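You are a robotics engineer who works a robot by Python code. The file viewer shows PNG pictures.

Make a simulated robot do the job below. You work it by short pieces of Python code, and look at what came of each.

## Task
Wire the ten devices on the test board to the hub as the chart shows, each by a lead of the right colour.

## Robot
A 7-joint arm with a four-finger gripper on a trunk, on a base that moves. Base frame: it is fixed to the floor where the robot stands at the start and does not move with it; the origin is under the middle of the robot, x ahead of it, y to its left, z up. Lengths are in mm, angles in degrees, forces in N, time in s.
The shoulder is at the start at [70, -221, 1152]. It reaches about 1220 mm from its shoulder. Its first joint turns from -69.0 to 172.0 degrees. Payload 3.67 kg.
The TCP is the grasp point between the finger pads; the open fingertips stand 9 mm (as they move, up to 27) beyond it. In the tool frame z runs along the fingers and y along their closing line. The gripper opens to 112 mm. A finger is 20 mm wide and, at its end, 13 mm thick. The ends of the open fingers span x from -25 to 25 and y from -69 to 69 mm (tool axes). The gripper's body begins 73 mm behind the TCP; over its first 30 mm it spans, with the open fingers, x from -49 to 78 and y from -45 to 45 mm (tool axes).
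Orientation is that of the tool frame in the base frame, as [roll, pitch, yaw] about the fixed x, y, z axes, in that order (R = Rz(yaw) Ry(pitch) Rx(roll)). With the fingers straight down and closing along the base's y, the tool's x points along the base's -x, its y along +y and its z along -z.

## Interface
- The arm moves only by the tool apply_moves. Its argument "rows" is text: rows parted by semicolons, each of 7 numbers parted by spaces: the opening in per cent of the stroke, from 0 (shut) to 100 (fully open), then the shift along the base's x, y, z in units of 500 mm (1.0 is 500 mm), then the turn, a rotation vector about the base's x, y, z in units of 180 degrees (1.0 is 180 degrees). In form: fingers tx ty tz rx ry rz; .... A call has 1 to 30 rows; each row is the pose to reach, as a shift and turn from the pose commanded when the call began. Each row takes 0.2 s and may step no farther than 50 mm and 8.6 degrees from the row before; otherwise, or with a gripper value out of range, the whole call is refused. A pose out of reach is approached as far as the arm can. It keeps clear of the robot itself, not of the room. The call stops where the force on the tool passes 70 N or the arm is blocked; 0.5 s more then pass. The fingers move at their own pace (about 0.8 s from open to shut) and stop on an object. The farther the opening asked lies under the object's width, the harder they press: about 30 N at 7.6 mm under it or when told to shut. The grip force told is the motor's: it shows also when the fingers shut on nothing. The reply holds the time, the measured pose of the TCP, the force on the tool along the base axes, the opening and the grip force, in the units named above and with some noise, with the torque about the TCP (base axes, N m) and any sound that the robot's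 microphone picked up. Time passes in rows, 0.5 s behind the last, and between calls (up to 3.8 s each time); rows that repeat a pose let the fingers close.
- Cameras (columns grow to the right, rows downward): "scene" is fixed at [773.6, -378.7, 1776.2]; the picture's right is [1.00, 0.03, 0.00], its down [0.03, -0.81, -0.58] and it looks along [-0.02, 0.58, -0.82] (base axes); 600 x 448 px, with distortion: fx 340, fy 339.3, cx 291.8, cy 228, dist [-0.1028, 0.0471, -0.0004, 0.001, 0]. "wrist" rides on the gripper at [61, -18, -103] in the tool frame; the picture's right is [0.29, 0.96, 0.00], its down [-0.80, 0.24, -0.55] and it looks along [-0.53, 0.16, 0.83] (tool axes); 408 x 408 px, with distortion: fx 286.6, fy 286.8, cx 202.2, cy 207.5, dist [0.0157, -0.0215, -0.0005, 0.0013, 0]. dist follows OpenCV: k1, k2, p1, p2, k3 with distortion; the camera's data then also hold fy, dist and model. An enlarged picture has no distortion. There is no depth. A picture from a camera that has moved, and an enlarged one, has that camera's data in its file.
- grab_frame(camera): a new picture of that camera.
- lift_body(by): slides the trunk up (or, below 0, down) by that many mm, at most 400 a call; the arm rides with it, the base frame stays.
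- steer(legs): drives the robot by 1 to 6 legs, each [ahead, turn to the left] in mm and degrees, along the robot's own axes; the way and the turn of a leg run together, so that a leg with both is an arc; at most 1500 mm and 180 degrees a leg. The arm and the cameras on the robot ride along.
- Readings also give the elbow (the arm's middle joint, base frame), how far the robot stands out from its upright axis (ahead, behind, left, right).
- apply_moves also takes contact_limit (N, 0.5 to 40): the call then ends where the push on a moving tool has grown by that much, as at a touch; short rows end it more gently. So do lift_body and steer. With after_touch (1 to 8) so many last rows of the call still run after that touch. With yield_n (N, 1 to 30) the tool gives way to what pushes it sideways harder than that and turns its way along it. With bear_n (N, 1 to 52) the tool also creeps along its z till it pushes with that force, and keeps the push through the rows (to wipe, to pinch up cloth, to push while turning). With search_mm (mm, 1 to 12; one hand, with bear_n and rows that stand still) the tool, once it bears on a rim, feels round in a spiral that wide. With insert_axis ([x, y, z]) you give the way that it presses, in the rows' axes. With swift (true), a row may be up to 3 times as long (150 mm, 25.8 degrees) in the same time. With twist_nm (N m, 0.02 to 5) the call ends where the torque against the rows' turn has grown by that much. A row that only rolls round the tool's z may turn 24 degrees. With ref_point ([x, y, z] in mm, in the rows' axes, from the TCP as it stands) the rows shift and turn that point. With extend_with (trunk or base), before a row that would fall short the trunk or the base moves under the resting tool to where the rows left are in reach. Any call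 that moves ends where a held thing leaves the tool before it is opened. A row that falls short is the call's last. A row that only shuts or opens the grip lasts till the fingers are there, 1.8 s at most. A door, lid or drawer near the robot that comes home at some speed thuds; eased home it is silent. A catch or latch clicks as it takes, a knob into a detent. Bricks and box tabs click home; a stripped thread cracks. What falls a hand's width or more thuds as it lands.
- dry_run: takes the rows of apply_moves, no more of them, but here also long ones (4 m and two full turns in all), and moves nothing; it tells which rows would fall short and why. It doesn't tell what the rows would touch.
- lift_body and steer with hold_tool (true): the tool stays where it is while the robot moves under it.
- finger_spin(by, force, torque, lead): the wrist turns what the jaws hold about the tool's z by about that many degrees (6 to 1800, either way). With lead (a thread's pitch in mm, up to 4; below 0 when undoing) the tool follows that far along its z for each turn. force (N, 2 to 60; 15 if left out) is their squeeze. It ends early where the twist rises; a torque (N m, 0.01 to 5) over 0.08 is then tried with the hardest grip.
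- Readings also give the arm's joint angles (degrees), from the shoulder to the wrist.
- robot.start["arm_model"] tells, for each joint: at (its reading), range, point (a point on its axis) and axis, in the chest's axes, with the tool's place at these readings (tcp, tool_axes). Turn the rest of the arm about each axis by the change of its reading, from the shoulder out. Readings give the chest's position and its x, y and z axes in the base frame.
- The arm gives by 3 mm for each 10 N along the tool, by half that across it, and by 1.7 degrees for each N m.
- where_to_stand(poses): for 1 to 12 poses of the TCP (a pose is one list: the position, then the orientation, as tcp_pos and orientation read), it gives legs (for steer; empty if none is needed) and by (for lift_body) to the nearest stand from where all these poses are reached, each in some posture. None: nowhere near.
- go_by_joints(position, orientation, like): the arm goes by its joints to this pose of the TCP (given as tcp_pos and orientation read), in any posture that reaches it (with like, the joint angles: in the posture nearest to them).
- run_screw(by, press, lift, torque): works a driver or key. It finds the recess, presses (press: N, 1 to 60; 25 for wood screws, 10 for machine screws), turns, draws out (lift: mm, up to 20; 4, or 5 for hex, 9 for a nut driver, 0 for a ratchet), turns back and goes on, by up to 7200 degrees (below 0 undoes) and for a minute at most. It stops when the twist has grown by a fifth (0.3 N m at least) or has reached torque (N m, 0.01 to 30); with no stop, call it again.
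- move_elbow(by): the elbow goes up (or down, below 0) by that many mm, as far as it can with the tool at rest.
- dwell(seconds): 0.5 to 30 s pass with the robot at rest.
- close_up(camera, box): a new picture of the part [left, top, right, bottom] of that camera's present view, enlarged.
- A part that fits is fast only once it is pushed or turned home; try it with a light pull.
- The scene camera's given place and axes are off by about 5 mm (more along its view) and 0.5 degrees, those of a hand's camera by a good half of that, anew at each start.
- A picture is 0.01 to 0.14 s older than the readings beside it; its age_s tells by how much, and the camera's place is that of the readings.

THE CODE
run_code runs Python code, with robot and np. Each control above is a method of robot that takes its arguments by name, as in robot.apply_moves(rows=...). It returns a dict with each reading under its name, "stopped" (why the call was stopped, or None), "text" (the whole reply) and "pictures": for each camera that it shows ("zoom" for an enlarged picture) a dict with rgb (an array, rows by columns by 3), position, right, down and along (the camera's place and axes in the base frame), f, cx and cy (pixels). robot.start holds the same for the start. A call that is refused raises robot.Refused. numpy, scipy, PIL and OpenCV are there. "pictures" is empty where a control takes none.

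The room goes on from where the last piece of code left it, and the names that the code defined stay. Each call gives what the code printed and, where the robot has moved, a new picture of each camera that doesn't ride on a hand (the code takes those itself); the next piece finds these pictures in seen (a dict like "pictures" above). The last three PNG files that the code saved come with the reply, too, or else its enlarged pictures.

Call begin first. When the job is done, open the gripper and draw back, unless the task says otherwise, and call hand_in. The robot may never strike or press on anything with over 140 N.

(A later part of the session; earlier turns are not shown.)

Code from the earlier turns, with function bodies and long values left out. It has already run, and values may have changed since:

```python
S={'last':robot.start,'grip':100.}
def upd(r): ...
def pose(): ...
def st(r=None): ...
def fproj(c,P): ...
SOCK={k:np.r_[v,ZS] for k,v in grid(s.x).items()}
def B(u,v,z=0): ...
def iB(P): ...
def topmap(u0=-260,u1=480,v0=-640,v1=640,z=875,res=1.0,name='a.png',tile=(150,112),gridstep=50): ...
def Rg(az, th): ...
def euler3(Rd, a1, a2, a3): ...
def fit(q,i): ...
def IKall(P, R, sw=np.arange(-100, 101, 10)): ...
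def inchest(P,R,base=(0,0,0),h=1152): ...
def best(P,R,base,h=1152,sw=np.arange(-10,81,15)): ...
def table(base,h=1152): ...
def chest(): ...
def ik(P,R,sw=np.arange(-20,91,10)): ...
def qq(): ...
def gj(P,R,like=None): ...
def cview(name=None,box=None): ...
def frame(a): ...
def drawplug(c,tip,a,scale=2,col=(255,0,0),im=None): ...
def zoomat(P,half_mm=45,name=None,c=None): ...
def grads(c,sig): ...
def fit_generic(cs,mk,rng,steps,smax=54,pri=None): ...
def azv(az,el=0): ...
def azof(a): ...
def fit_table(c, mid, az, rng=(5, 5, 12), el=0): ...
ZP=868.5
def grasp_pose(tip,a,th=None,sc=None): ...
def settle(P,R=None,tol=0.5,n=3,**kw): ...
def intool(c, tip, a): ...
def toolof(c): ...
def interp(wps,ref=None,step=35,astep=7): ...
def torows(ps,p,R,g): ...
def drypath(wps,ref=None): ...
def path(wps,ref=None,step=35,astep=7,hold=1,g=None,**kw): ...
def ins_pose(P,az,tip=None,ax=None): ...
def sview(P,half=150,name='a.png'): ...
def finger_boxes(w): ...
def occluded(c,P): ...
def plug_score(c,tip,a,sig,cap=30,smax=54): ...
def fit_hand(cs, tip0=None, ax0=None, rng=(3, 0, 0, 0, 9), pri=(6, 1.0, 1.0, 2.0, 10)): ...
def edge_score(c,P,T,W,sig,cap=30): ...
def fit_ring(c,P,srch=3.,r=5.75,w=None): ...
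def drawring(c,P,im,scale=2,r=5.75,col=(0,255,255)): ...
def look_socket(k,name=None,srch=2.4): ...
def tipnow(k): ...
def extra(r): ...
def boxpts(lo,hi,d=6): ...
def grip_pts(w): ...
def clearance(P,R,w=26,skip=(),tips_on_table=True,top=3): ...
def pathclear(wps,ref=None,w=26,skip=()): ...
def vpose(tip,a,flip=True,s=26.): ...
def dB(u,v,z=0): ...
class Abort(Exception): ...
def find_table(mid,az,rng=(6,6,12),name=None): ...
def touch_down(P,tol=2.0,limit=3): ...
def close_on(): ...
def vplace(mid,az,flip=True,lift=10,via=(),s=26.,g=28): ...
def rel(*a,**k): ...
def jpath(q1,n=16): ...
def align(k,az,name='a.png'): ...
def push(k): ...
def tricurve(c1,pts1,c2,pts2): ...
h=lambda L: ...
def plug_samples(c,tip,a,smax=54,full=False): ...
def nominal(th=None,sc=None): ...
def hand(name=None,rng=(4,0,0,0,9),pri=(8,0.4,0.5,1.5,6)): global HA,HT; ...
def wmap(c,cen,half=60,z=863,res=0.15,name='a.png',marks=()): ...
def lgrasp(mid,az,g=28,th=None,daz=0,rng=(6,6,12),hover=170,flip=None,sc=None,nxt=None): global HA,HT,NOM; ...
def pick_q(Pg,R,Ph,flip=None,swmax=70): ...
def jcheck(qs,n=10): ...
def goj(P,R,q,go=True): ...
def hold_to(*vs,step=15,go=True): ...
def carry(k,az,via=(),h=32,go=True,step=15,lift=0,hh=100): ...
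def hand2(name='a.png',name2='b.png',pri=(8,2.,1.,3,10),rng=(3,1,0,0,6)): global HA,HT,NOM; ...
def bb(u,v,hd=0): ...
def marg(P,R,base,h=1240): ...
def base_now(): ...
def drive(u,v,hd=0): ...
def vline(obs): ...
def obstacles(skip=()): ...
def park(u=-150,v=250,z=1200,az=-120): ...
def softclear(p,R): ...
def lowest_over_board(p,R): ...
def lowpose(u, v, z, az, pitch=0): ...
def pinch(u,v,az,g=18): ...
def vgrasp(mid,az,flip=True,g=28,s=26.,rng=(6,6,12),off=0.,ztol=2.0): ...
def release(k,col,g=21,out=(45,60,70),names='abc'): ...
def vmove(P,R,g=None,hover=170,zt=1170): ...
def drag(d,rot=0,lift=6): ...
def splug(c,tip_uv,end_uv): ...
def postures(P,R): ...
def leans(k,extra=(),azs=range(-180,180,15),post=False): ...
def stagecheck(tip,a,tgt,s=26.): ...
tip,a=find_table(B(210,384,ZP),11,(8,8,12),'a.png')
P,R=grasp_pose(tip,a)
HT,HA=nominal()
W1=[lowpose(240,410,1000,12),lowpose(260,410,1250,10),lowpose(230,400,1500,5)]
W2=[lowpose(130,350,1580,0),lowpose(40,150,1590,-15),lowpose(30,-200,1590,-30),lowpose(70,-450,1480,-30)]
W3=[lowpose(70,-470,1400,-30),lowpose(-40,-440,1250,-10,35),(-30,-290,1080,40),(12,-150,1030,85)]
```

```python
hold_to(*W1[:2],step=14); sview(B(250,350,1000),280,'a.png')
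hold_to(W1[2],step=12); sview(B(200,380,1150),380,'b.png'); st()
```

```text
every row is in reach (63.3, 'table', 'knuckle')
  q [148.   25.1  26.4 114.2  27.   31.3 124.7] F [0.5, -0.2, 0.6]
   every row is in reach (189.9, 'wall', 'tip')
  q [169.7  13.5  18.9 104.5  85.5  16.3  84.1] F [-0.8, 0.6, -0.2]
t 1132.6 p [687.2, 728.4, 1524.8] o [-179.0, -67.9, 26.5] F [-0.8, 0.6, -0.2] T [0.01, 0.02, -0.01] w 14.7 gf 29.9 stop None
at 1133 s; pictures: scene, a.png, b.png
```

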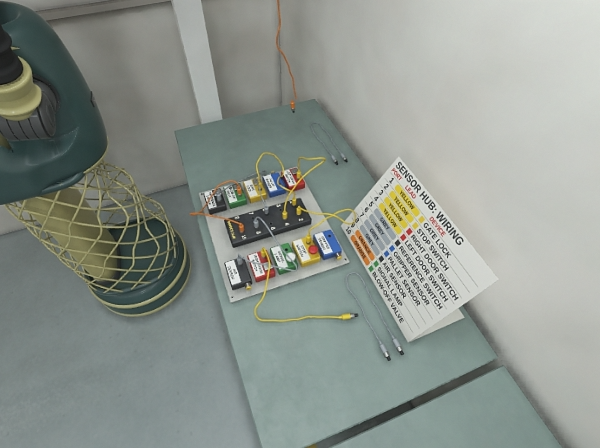

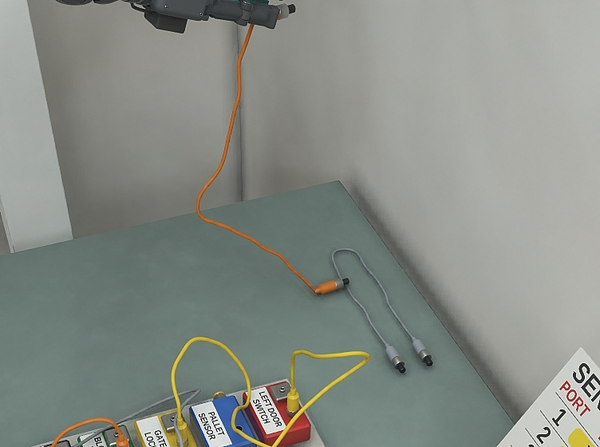

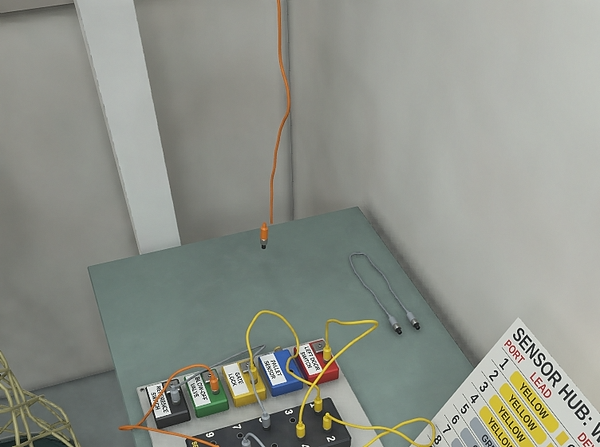

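```python
for i in range(3):
    upd(robot.dwell(seconds=2.3)); s=sview(B(180,400,1080),200,'abc'[i]+'.png')
p,R=pose(); boot=p+R@(HT-HA*55); print(iB(boot))
for z in (960,980,1000): print(z,fproj(s,np.r_[boot[:2],z]))
```

```text
[ 174.76  396.21 1499.05]
960 [[301.81 339.26]]
980 [[301.16 322.53]]
1000 [[300.51 305.37]]
at 1147 s; pictures: scene, a.png, b.png, c.png
```

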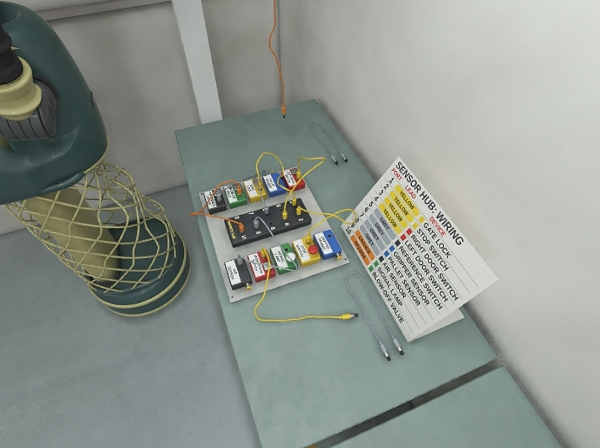

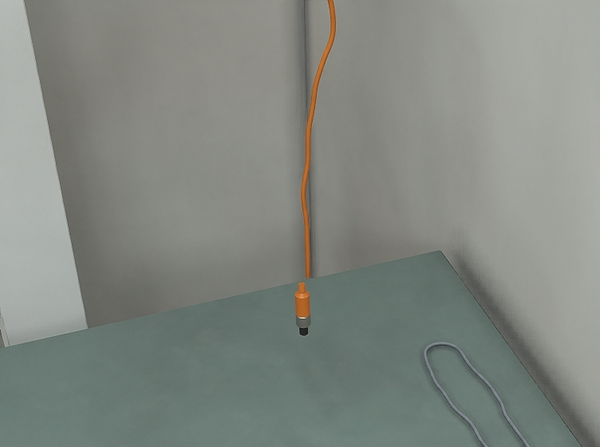

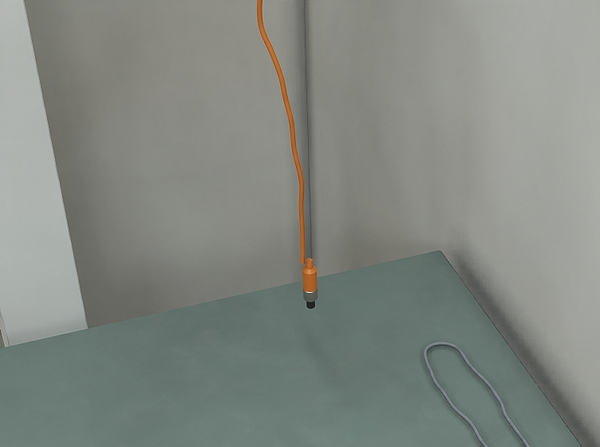

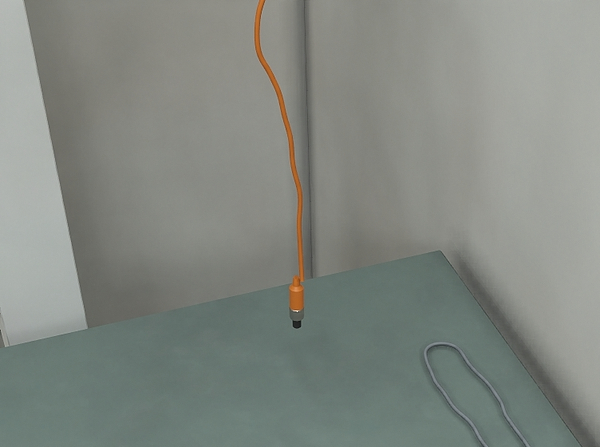

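```python
W2=[lowpose(130,350,1600,0),lowpose(40,170,1610,-15),lowpose(30,-200,1610,-30),lowpose(50,-400,1560,-30)]
hold_to(*W2,step=14); st(); upd(robot.dwell(seconds=3))
topmap(-330,330,-640,-100,868,1.0,'top.png')
```

```text
every row is in reach (236.9, 'wall', 'tip')
  q [151.   78.8  72.6  78.5  63.9  70.5  20.3] F [-0.4, 0.5, -0.1]
t 1168.0 p [824.7, -46.3, 1589.2] o [179.6, -67.9, -7.0] F [-0.4, 0.5, -0.1] T [0.02, 0.0, 0.02] w 14.7 gf 29.3 stop None
at 1174 s; pictures: scene, top.png
```

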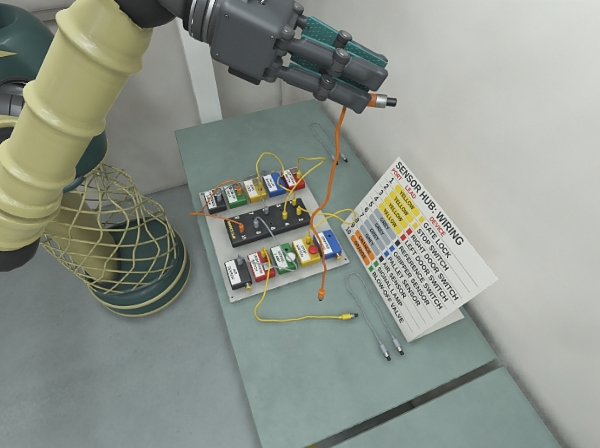

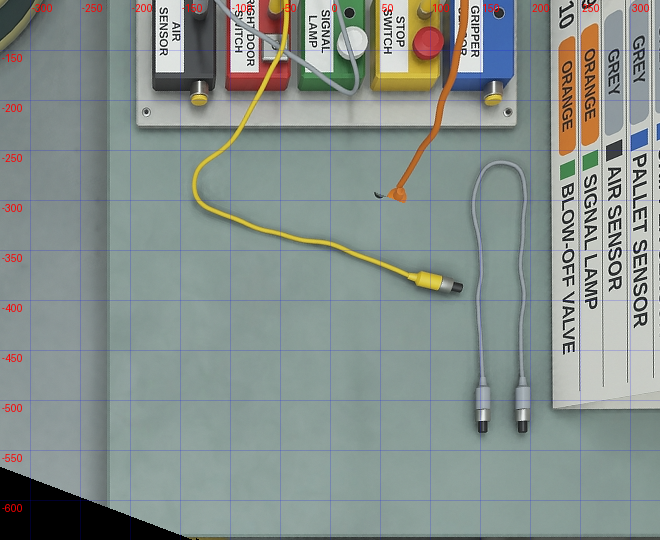

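```python
W3=[lowpose(78,-505,1420,-30)]
W4=[lowpose(72,-505,1382,-30),lowpose(10,-505,1310,-25,10),lowpose(-35,-450,1220,-10,35)]
W5=[(-45,-340,1080,35),(-5,-220,1030,80)]
hold_to(*W3,*W4,*W5,(12,-132,1010,90),(12,-132,900,90),go=False)
hold_to(*W3,step=14); upd(robot.dwell(seconds=3)); hold_to(*W4,step=8); print(S['last']['elbow'] if 'elbow' in S['last'] else S['last'].keys())
topmap(-330,330,-640,-100,868,1.0,'top.png')
```

```text
every row is in reach (21.2, 'dev', 'tip')
   every row is in reach (360.8, 'wall', 'tip')
  q [144.9  84.7  67.7  73.7  65.8  55.8  15.1] F [-0.3, -1.3, -0.5]
   every row is in reach (357.8, 'chart', 'tip')
  q [144.5  90.5  66.6  74.4  83.6  87.   -9.3] F [0.5, 0.3, -0.4]
[234.6, -103.6, 1257.5]
at 1192 s; pictures: scene, top.png
```

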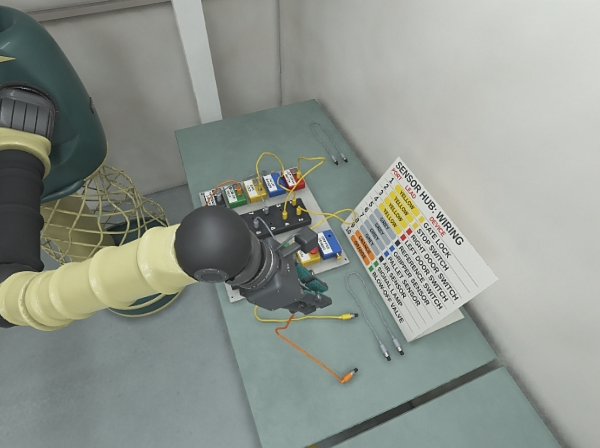

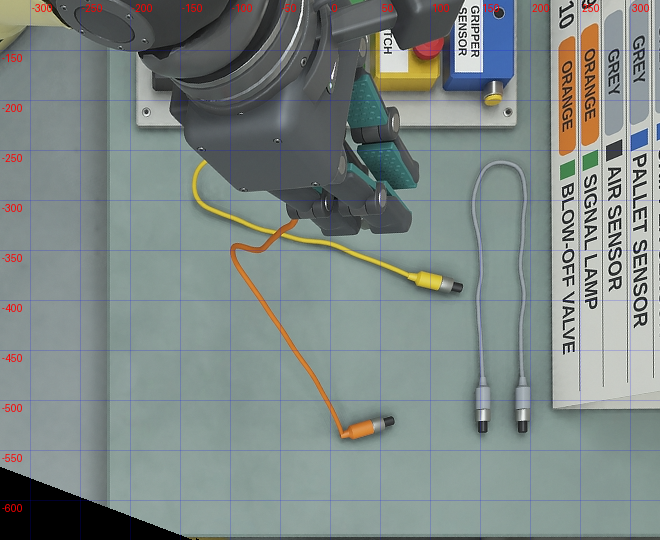

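```python
hold_to(*W5,step=12); sview(B(0,-250,930),260,'a.png'); cview('b.png')
carry('lamp',90,via=[(16,-132,1020,90)],hh=80,go=False)
```

```text
every row is in reach (109.7, 'plugtop right', 'tip')
  q [126.3  77.9  52.4  93.6  76.1  95.8 -67.9] F [-0.7, 0.3, -0.3]
   every row is in reach | path (48.7, 'plugtop right', 'tip') | final [(12.8, 'dev', 'tip'), (14.8, 'lamp', 'tip'), (33.9, 'button', 'tip'), (34.0, 'plugtop right', 'knuckle')]
at 1201 s; pictures: scene, a.png, b.png
```

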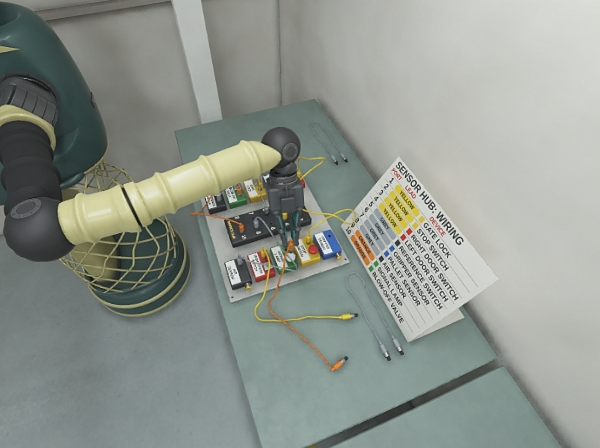

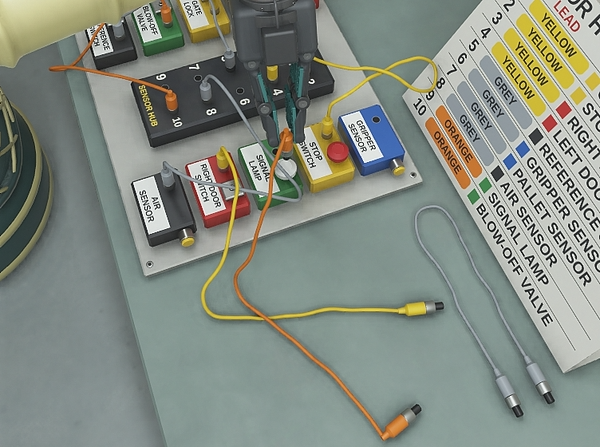

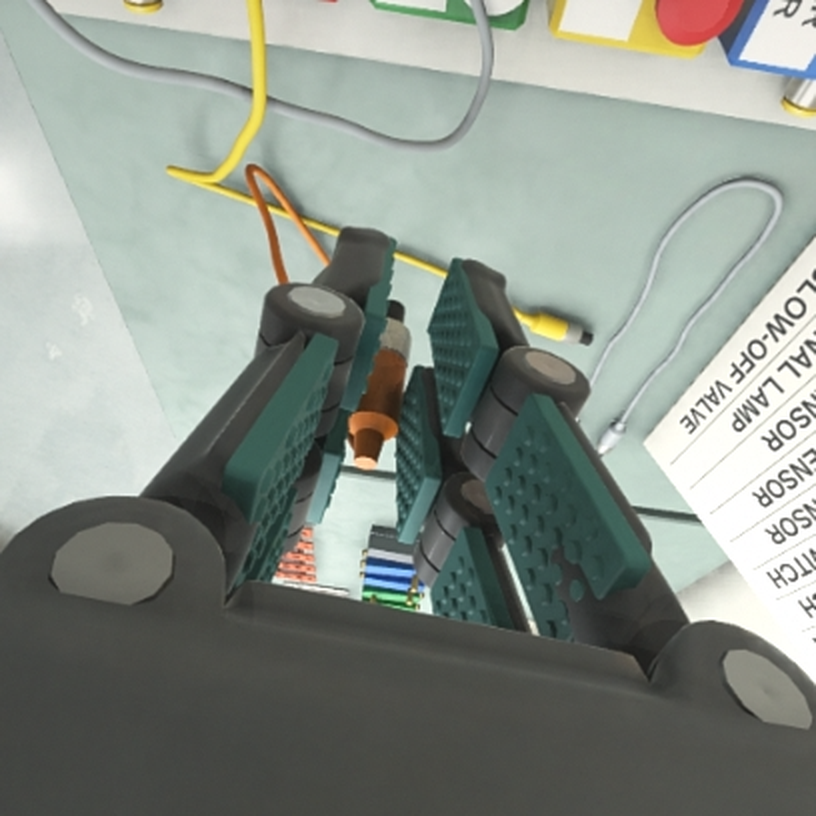

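```python
hold_to((25,-160,1020,90),(30,-132,1000,90),step=12); s=sview(B(0,-130,950),130,'a.png'); c=cview('b.png')
```

```text
every row is in reach (78.6, 'plugtop stop', 'tip')
  q [122.4  73.1  52.2  99.1  77.1  90.7 -67.2] F [0.3, -0.7, 0.5]
at 1204 s; pictures: scene, a.png, b.png
```

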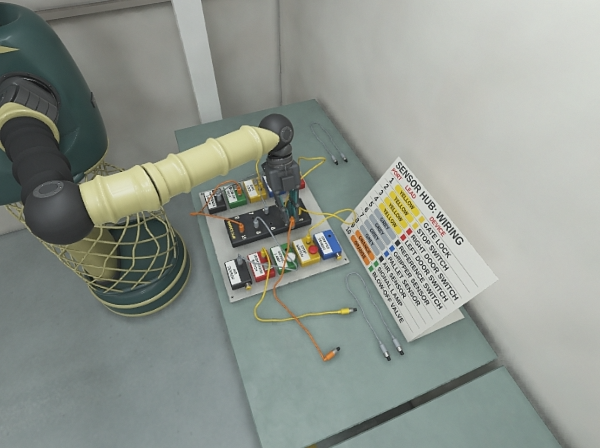

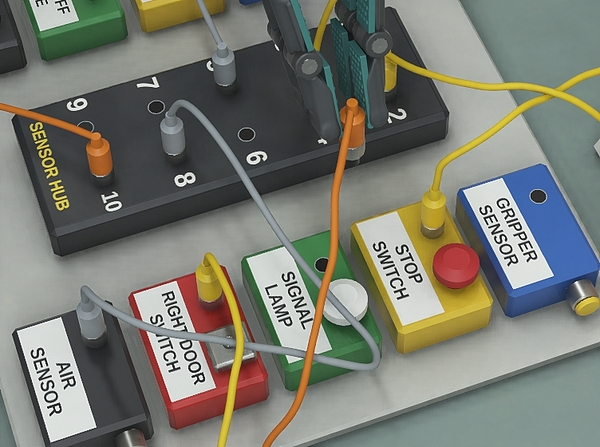

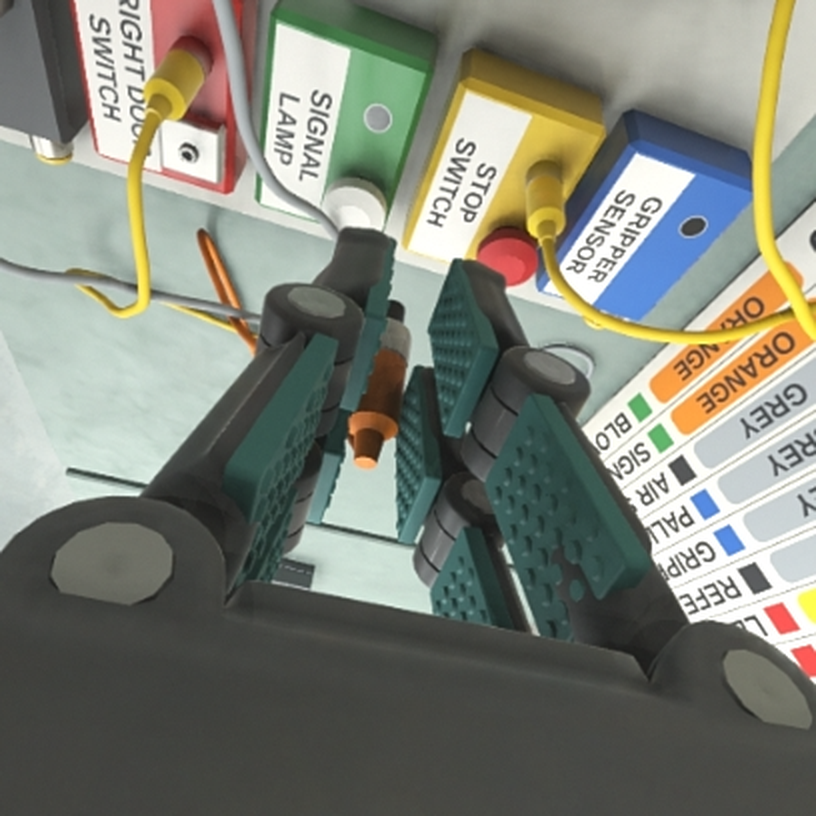

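```python
hold_to((22,-132,940,90),step=8); align('lamp',90); cview('b.png'); sview(B(0,-130,930),110,'c.png'); st()
```

```text
every row is in reach (41.5, 'plugtop stop', 'tip')
  q [119.1  73.5  49.7  99.9  75.3  85.9 -64.3] F [0.3, -0.8, 0.0]
  in hand [-4.64  0.13 56.42] pitch 22.9 yaw -0.4 score 0.42 [1.37 0.01 0.07 0.36 0.85]
  ring [0.53 0.35] s 0.57 vis 0.58 tip [-1.51  1.12 24.5 ]
  ring [0.84 0.15] s 0.58 vis 0.48 tip [ 0.41 -0.92 12.3 ]
  ring [-0.14  0.37] s 0.51 vis 0.45 tip [ 0.81 -0.17  7.41]
  ring [0.52 0.13] s 0.43 vis 0.45 tip [0.29 0.27 5.66]
t 1210.2 p [728.8, 200.7, 955.6] o [179.8, 22.8, 112.5] F [0.4, 0.0, -0.4] T [0.02, -0.01, -0.01] w 14.7 gf 29.6 stop None
at 1210 s; pictures: scene, a.png, b.png, c.png
```

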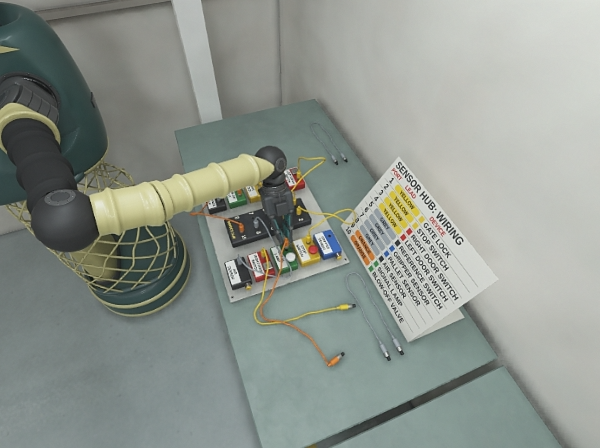

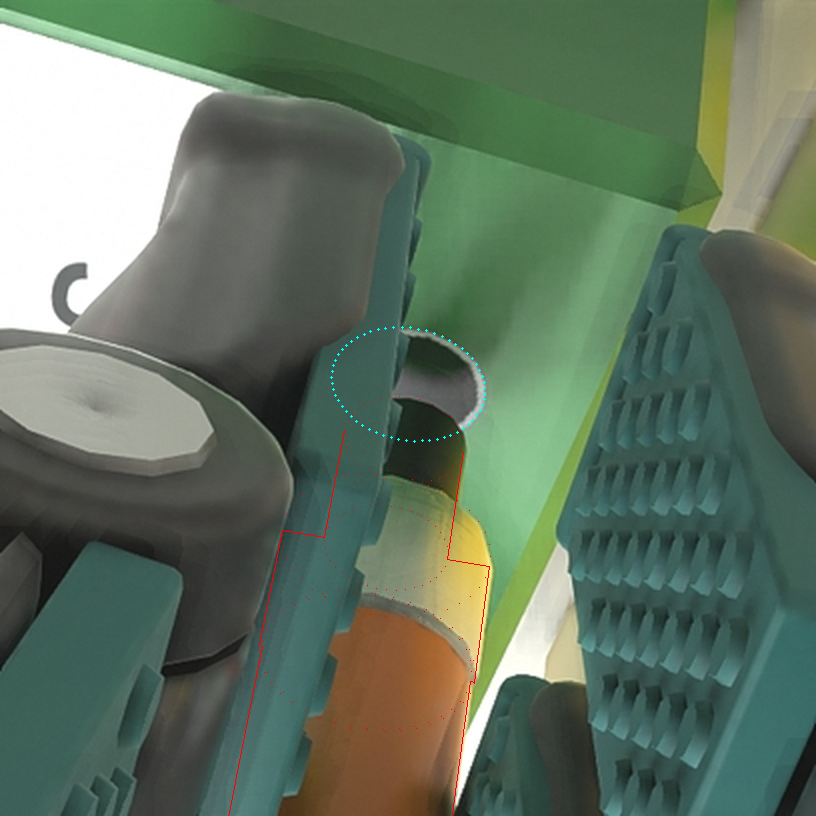

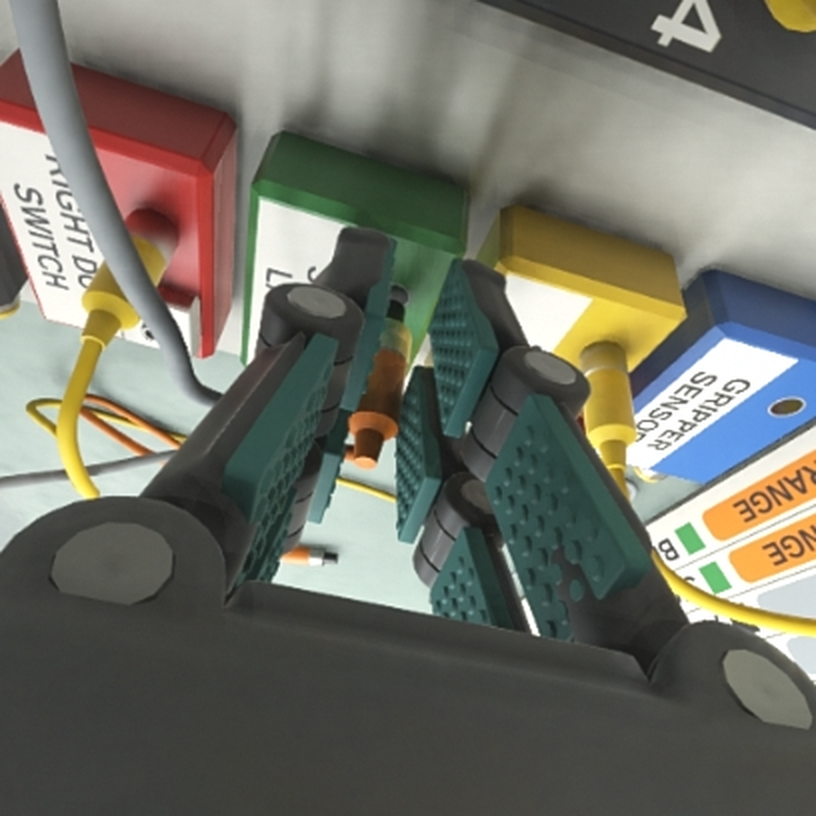

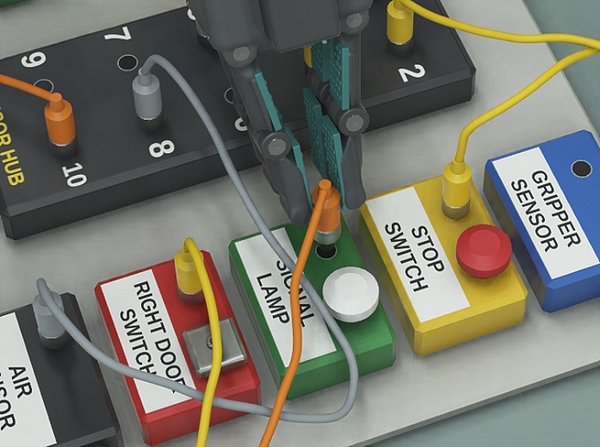

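```python
push('lamp'); release('lamp','orange',names=None); cview('b.png'); st()
p,R=pose()
wps=[(np.r_[p[:2],1170],R),(B(0,150,1200),Rg(60,90))]
print(drypath(wps),pathclear(wps,None,35)); path(wps,g=40); print(qq())
topmap(-330,330,-640,120,868,1.0,'top.png')
```

```text
first contact [ 0.35  1.02 -6.35] [2.3, 0.1, -0.8]
   push [ 0.31  0.85 -6.32] [0.74, -0.4, 5.3]
   push [ 2.12  0.67 -7.48] [-0.47, -0.01, 9.39]
   push [-0.02  1.31 -7.58] [-0.77, -1.25, 11.71]
   ['heard: snap']
   push [ -0.19   1.97 -11.73] [-0.24, -1.67, 9.2]
   push [ -0.     1.97 -11.69] [-1.28, -2.84, 16.07]
  pull [-2.45, 1.42, -4.8] rise 1.1
  out [-0.2, 0.2, 0.2] ['1', '10', '2', '4', '5', '8', 'air', 'blow', 'gate', 'lamp', 'left', 'ref', 'right', 'stop']
t 1231.4 p [707.2, 243.5, 1108.9] o [179.0, 22.7, 112.2] F [-0.2, 0.2, 0.2] T [-0.01, 0.01, 0.0] w 23.7 gf 0.0 stop None
every row is in reach (145.2, 'plugtop 4', 'tip')
[130.5  64.8  61.4 109.3 108.5  93.2 -20.3]
at 1234 s; pictures: scene, b.png, top.png
```

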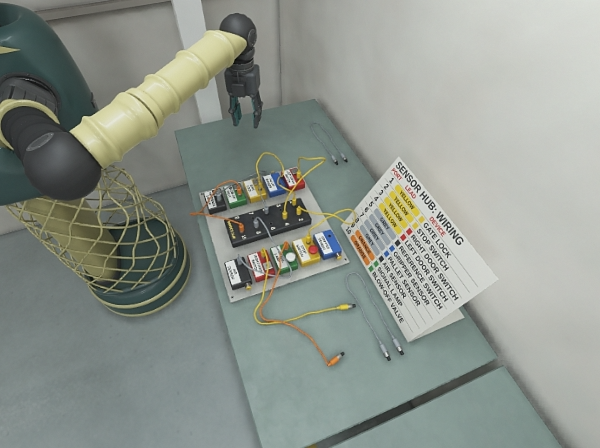

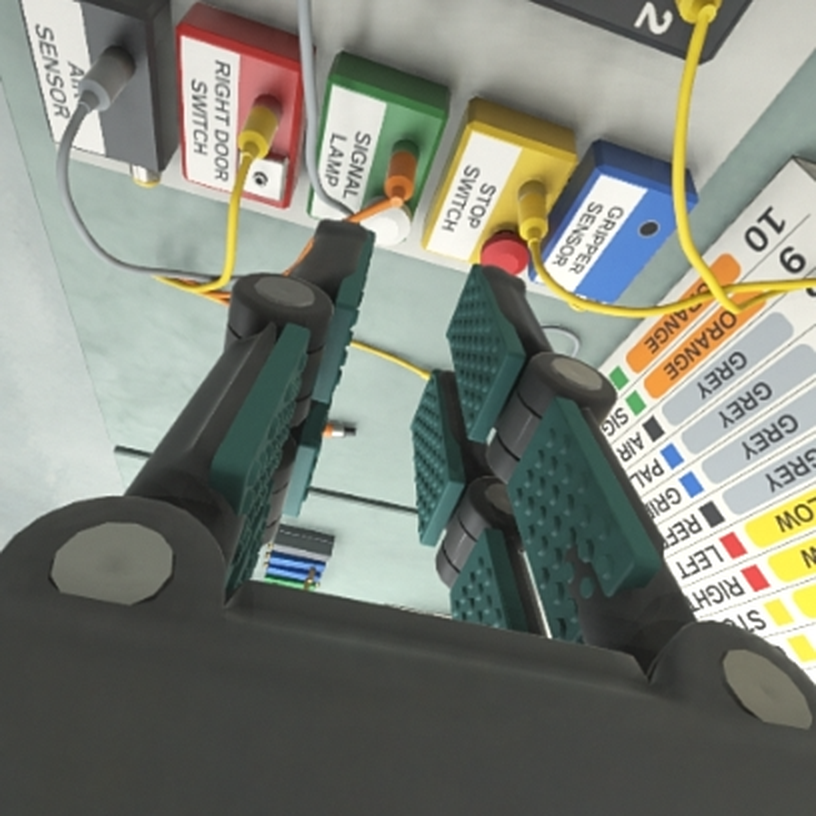

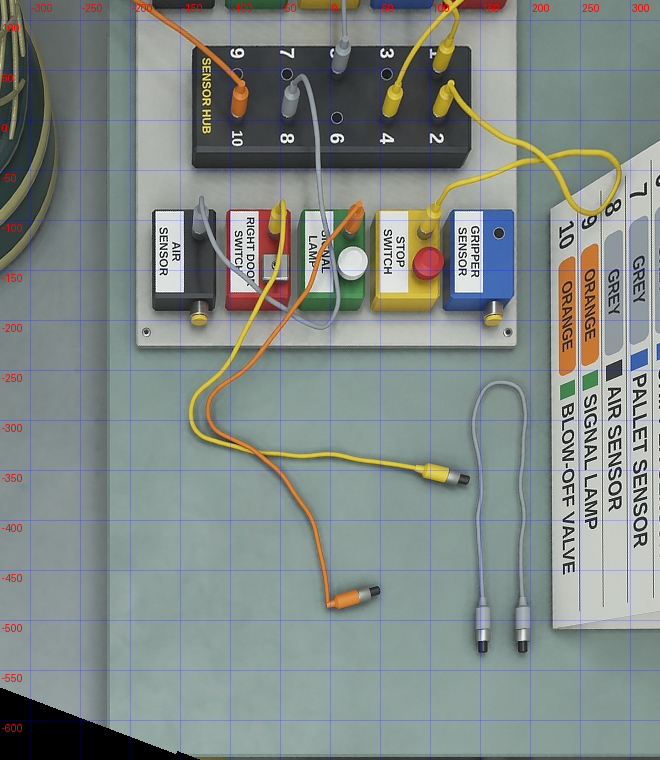

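```python
wps=[(B(60,260,1150),Rg(-20,90)),(B(90,215,1110),Rg(-90,90))]
print(drypath(wps),pathclear(wps,None,35)); path(wps,g=100); print(qq())
cw=cview('a.png'); cs=sview(B(70,130,960),130,'b.png'); print(cw['rgb'].shape,cs['rgb'].shape)
```

```text
every row is in reach (145.6, 'plugtop left', 'tip')
[128.6  49.5  47.1 101.7 111.9  74.8 129.9]
(408, 408, 3) (447, 600, 3)
at 1239 s; pictures: scene, a.png, b.png
```

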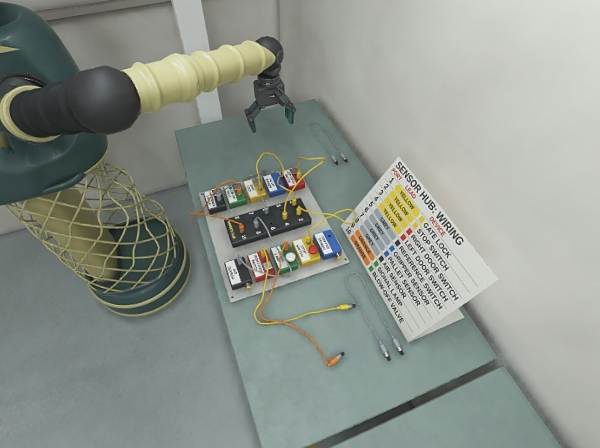

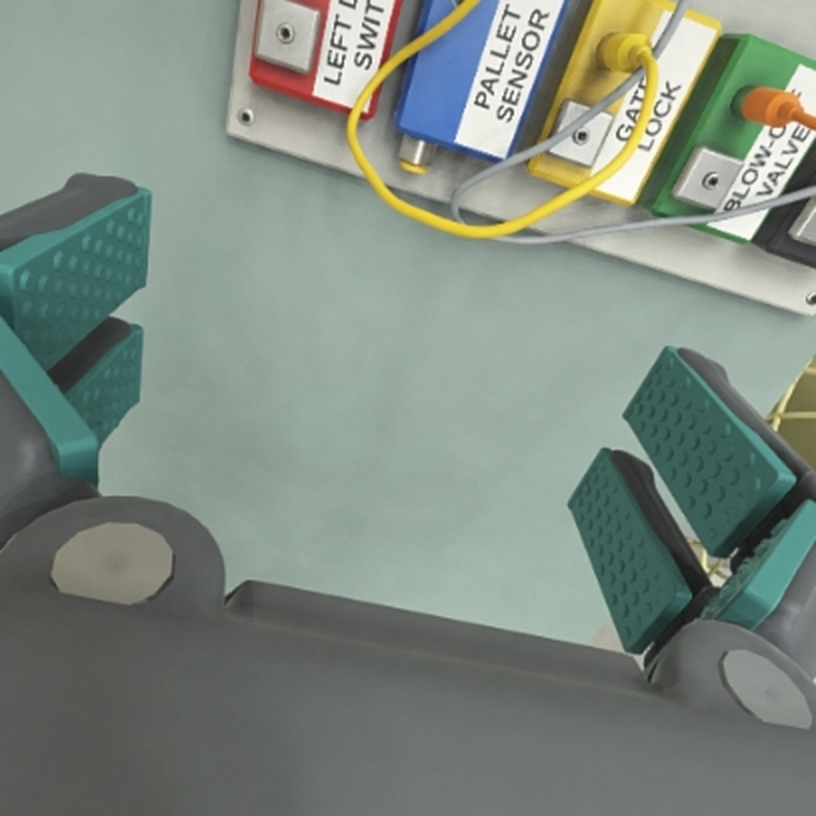

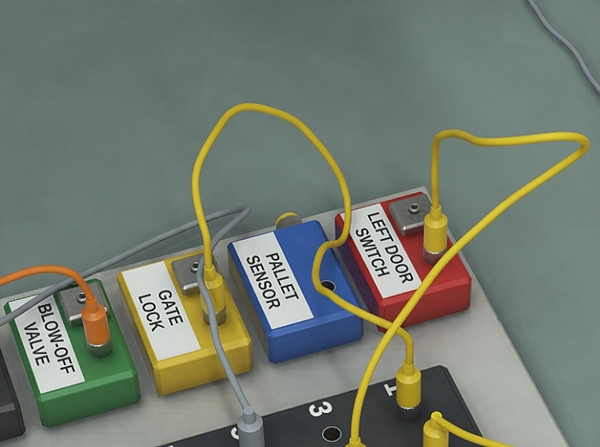

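```python
wps=[(B(70,120,1150),Rg(-90,90))]
print(drypath(wps),pathclear(wps,None,110)); path(wps,g=100); cw2=cview('a.png')
```

```text
every row is in reach (142.0, 'plugtop left', 'tip')
at 1242 s; pictures: scene, a.png
```

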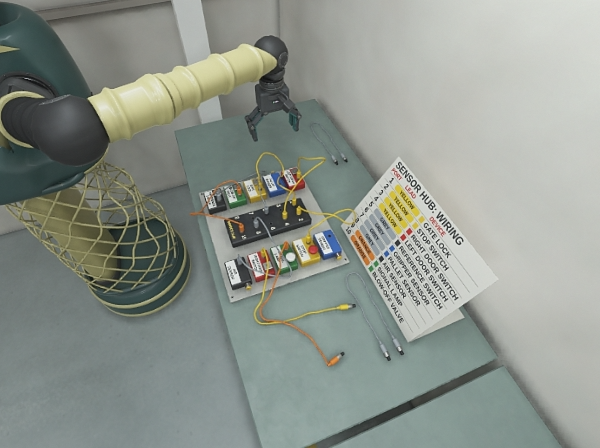

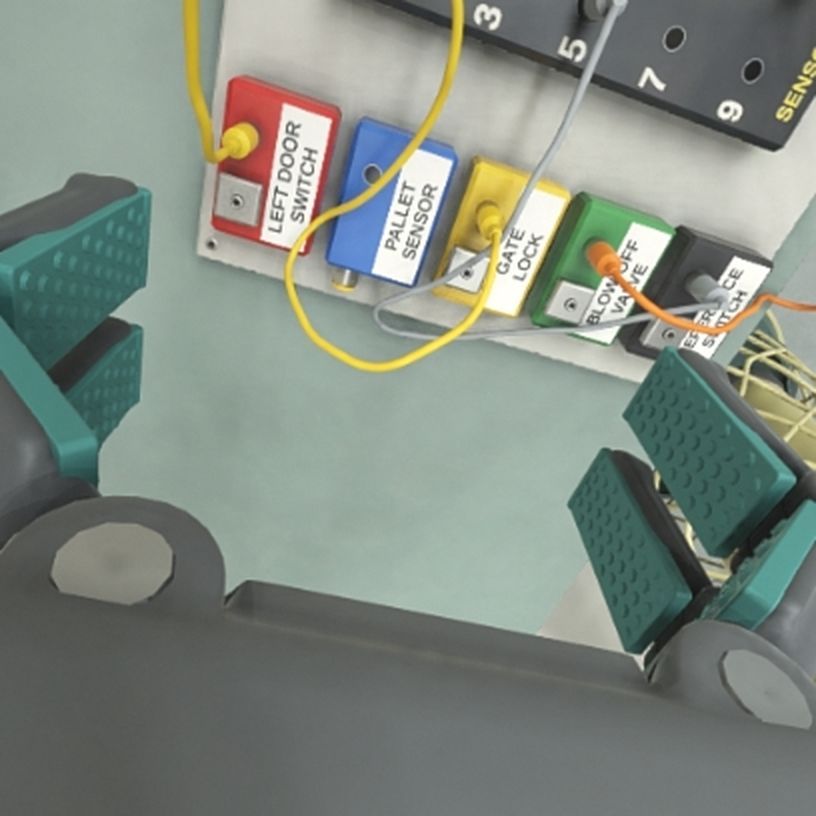

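```python
pw=[(458,10),(450,70),(425,130),(385,180),(345,208),(315,222),(292,260),(295,305),(325,345),(375,367),(430,350),(478,310),(495,260)]
ps=[(410,360),(405,332),(375,320),(340,305),(318,285),(316,262),(325,246),(343,240),(348,215),(338,175),(315,142),(285,117),(247,107),(222,125),(200,160),(196,195),(205,235),(209,265)]
tricurve(cw2,[(np.array(p)+.5)/2-.5 for p in pw],cs,ps)
```

```text
[228.75   4.75] [  72.   49. 1041.] 0.25
[224.75  34.75] [  66.   66. 1006.] 0.07
[212.25  64.75] [  72.   82. 1053.] 0.03
[192.25  89.75] [  80.  106. 1031.] 0.04
[172.25 103.75] [ 94. 152. 915.] 0.01
[157.25 110.75] [110. 168. 903.] 0.05
[145.75 129.75] [118. 193. 910.] 0.08
[147.25 152.25] [108. 207. 943.] 0.28
[162.25 172.25] [ 86. 211. 972.] 0.02
[187.25 183.25] [ 56. 212. 980.] 0.1
[214.75 174.75] [ 28. 199. 966.] 1.17
[238.75 154.75] [  30.  140. 1040.] 0.01
[247.25 129.75] [ 13. 139. 971.] 0.01
at 1242 s; pictures: none, as the robot has not moved
```

```python
wps=[(B(-30,100,1150),Rg(-90,90))]
print(drypath(wps),pathclear(wps,None,110)); path(wps,g=100); cw3=cview('a.png')
```

```text
every row is in reach (171.8, 'plugtop gate', 'tip')
at 1243 s; pictures: scene, a.png
```

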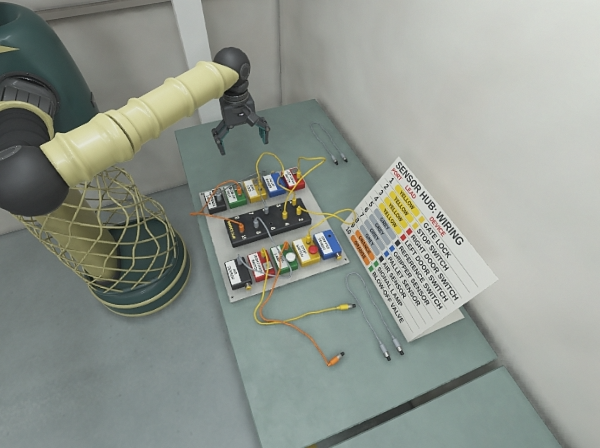

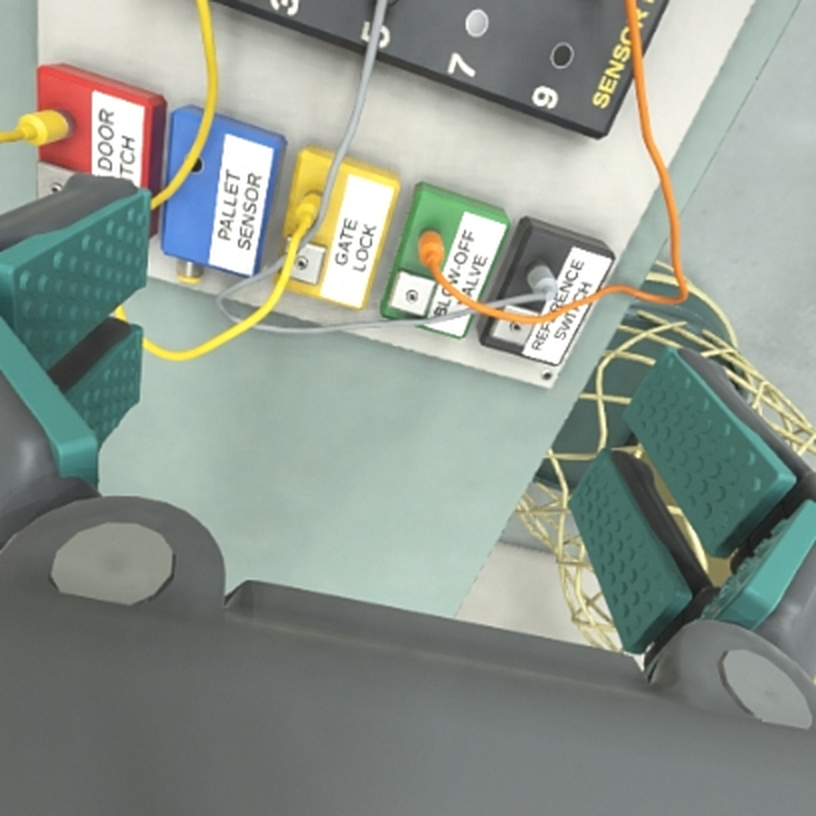

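```python
p3=[(202,0),(210,40),(212,90),(203,135),(185,172),(153,203),(130,220)]
h=lambda L:[(np.array(p)+.5)/2-.5 for p in L]
tricurve(cw2,h(pw[:5]),cw3,h(p3))
tricurve(cw2,h(pw[8:]),cw3,h([(118,308),(135,335),(170,355),(210,345),(255,318),(285,280),(298,235)]))
tricurve(cw3,h([(635,20),(643,110),(672,210),(683,290),(600,295),(530,320),(460,298)]),cw2,h([(816,305),(770,298),(735,322),(705,330),(660,315),(620,280)]))
```

```text
[228.75   4.75] [ 67.  48. 974.] 1.87
[224.75  34.75] [ 63.  67. 968.] 0.07
[212.25  64.75] [ 65.  94. 954.] 0.11
[192.25  89.75] [ 77. 125. 936.] 0.09
[172.25 103.75] [ 94. 150. 923.] 0.03
[162.25 172.25] [ 86. 210. 974.] 0.07
[187.25 183.25] [  58.  200. 1002.] 0.03
[214.75 174.75] [  50.  145. 1078.] 0.05
[238.75 154.75] [ 16. 160. 989.] 0.01
[247.25 129.75] [ 12. 140. 968.] 0.1
[317.25   9.75] [ -32.   52. 1146.] 32.47
[321.25  54.75] [ -60.   60. 1105.] 28.87
[335.75 104.75] [-140.   84. 1001.] 21.63
[341.25 144.75] [ 508. -158. 2131.] 1.43
[299.75 147.25] [-171.  129.  920.] 0.07
[264.75 159.75] [-124.  145.  954.] 0.0
[229.75 148.75] [ -57.  105. 1065.] 0.01
at 1243 s; pictures: none, as the robot has not moved
```

```python
R=Rg(-90,90); z=901+26.5+5
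A_=B(48,133,z); B_=B(110,128,z)
print(clearance(A_,R,0),clearance(B_,R,0),drypath([(B(48,133,1100),R),(A_,R),(B_,R)]))
path([(B(48,133,1120),R)],g=0,hold=4); path([(B(48,133,1030),R)],step=15)
r=rel(A_-pose()[0],step=5,contact_limit=3); print(r['stopped'],iB(pose()[0])); sview(B(70,130,950),130,'a.png')
if not r['stopped']:
    r=rel(B_-pose()[0],step=4,contact_limit=4); print(r['stopped'],iB(pose()[0]),r['force']); sview(B(70,130,950),130,'b.png'); cview('c.png')
```

```text
[(5.0, 'dev', 'tip'), (7.9, 'plug gate', 'knuckle'), (9.9, 'plugtop gate', 'knuckle')] [(5.0, 'dev', 'tip'), (11.3, 'plugtop left', 'prox'), (15.0, 'key', 'tip')] every row is in reach
None [ 46.45 131.61 931.3 ]
None [110.57 126.5  931.8 ] [-0.4, -0.6, 0.3]
at 1255 s; pictures: scene, a.png, b.png, c.png
```

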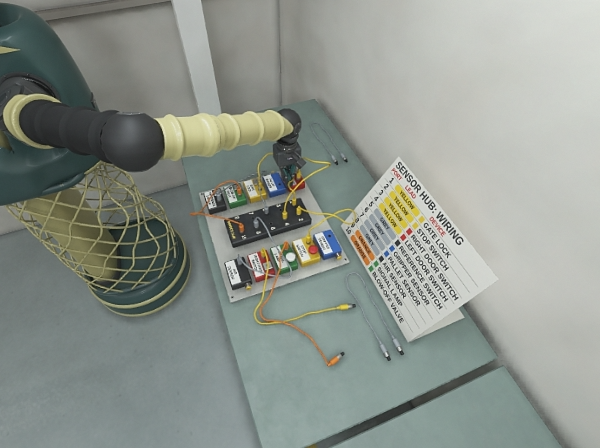

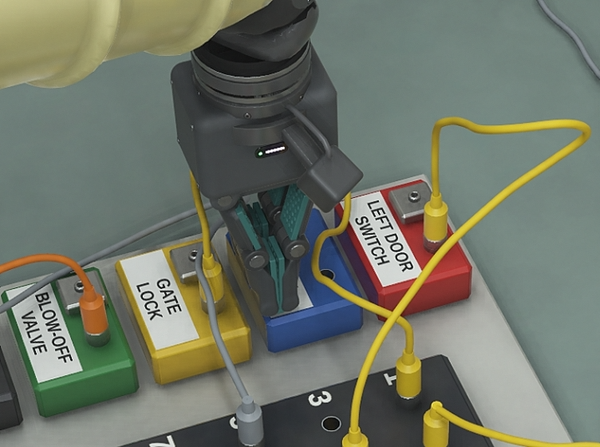

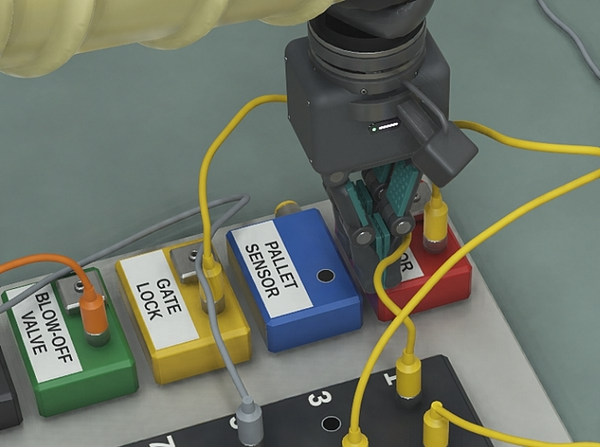

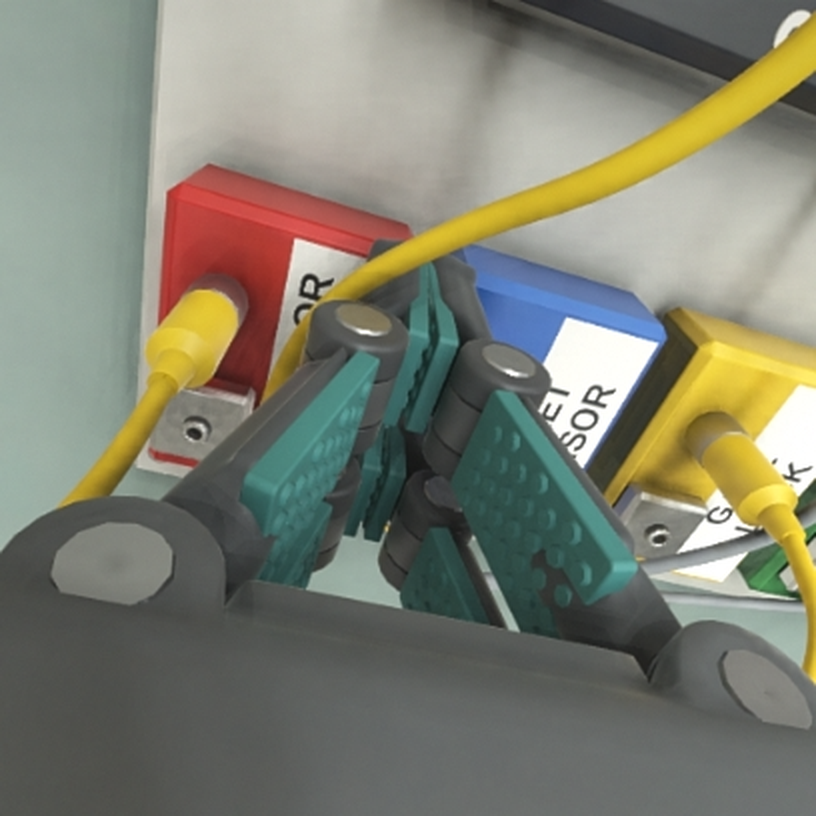

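```python
upd(robot.dwell(seconds=3))
r=rel(dB(-40,5,0),step=5,contact_limit=4); r=rel((0,0,110),step=6,contact_limit=3.5); print(r['stopped'])
path([(B(60,130,1150),R)],g=100,hold=4); cw2=cview('a.png'); sview(B(70,130,950),130,'b.png')
```

```text
None
at 1267 s; pictures: scene, a.png, b.png
```

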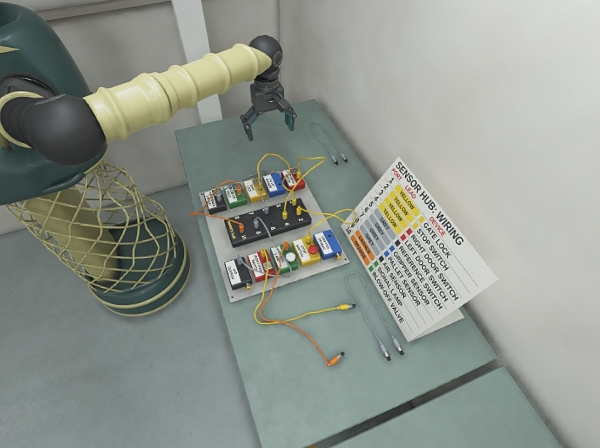

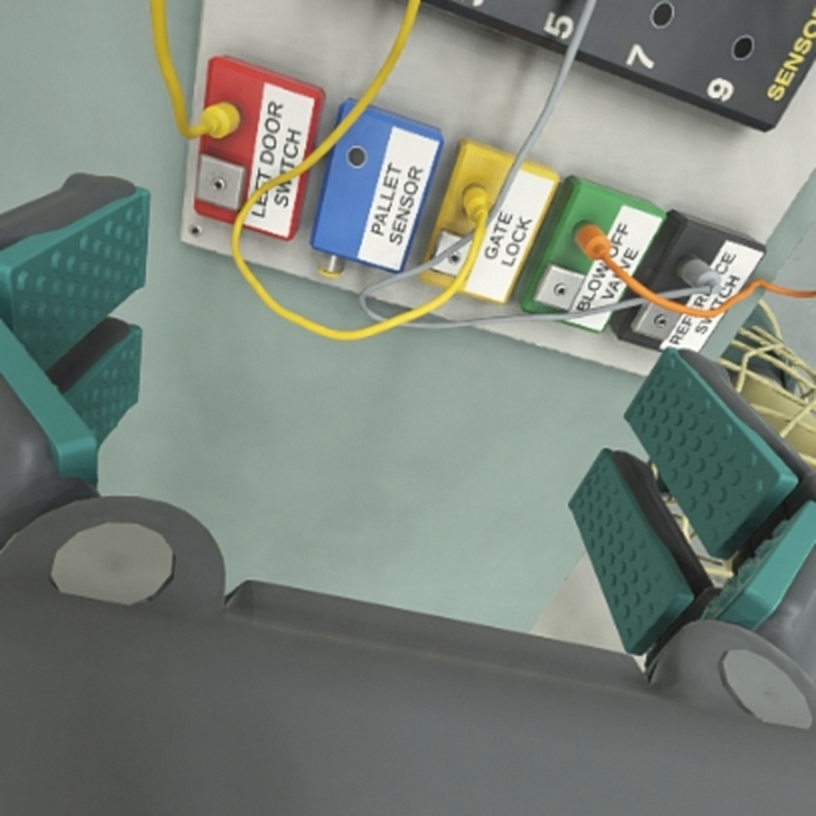

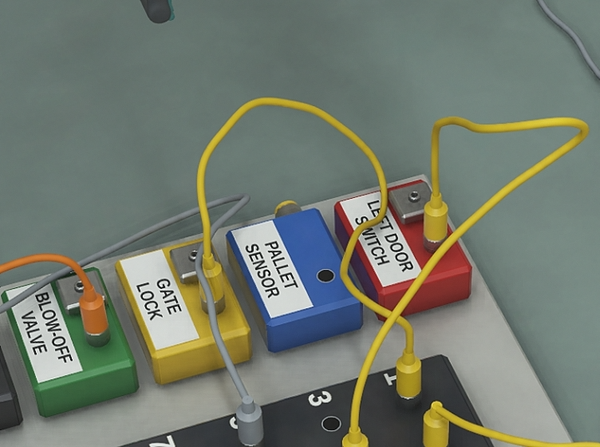

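```python
wps=[(B(150,250,1170),Rg(-90,90)),(B(320,240,1120),Rg(-90,90))]
print(drypath(wps),pathclear(wps,None,60)); path(wps,g=60); print(qq())
c=cview('b.png'); wmap(c,(330,310),150,865,0.4,'c.png')
tip,a=find_table(B(338,207,ZP),-90,(8,8,12),'a.png')
P,R=grasp_pose(tip,a); print(clearance(P,R,31),postures(P,R),[round(softclear(P+[0,0,h],R)) for h in (0,50,100,170)])
```

```text
every row is in reach (63.0, 'wall', 'knuckle')
[112.6  27.9  53.6  57.4 120.6  80.8 109.9]
  plug [336.04 184.46] az -91.1 score 0.45 [-2.46 -1.47 -1.11]
[(12.0, 'table', 'knuckle'), (45.1, 'wall', 'wrist'), (119.9, 'plate', 'knuckle')] [[(21, 20, [92, -1, 19, 39, -86, -90, -52])], [(21, 20, [92, -1, 19, 39, 94, 90, 128])]] [98, 98, 98, 98]
at 1270 s; pictures: scene, b.png, c.png, a.png
```

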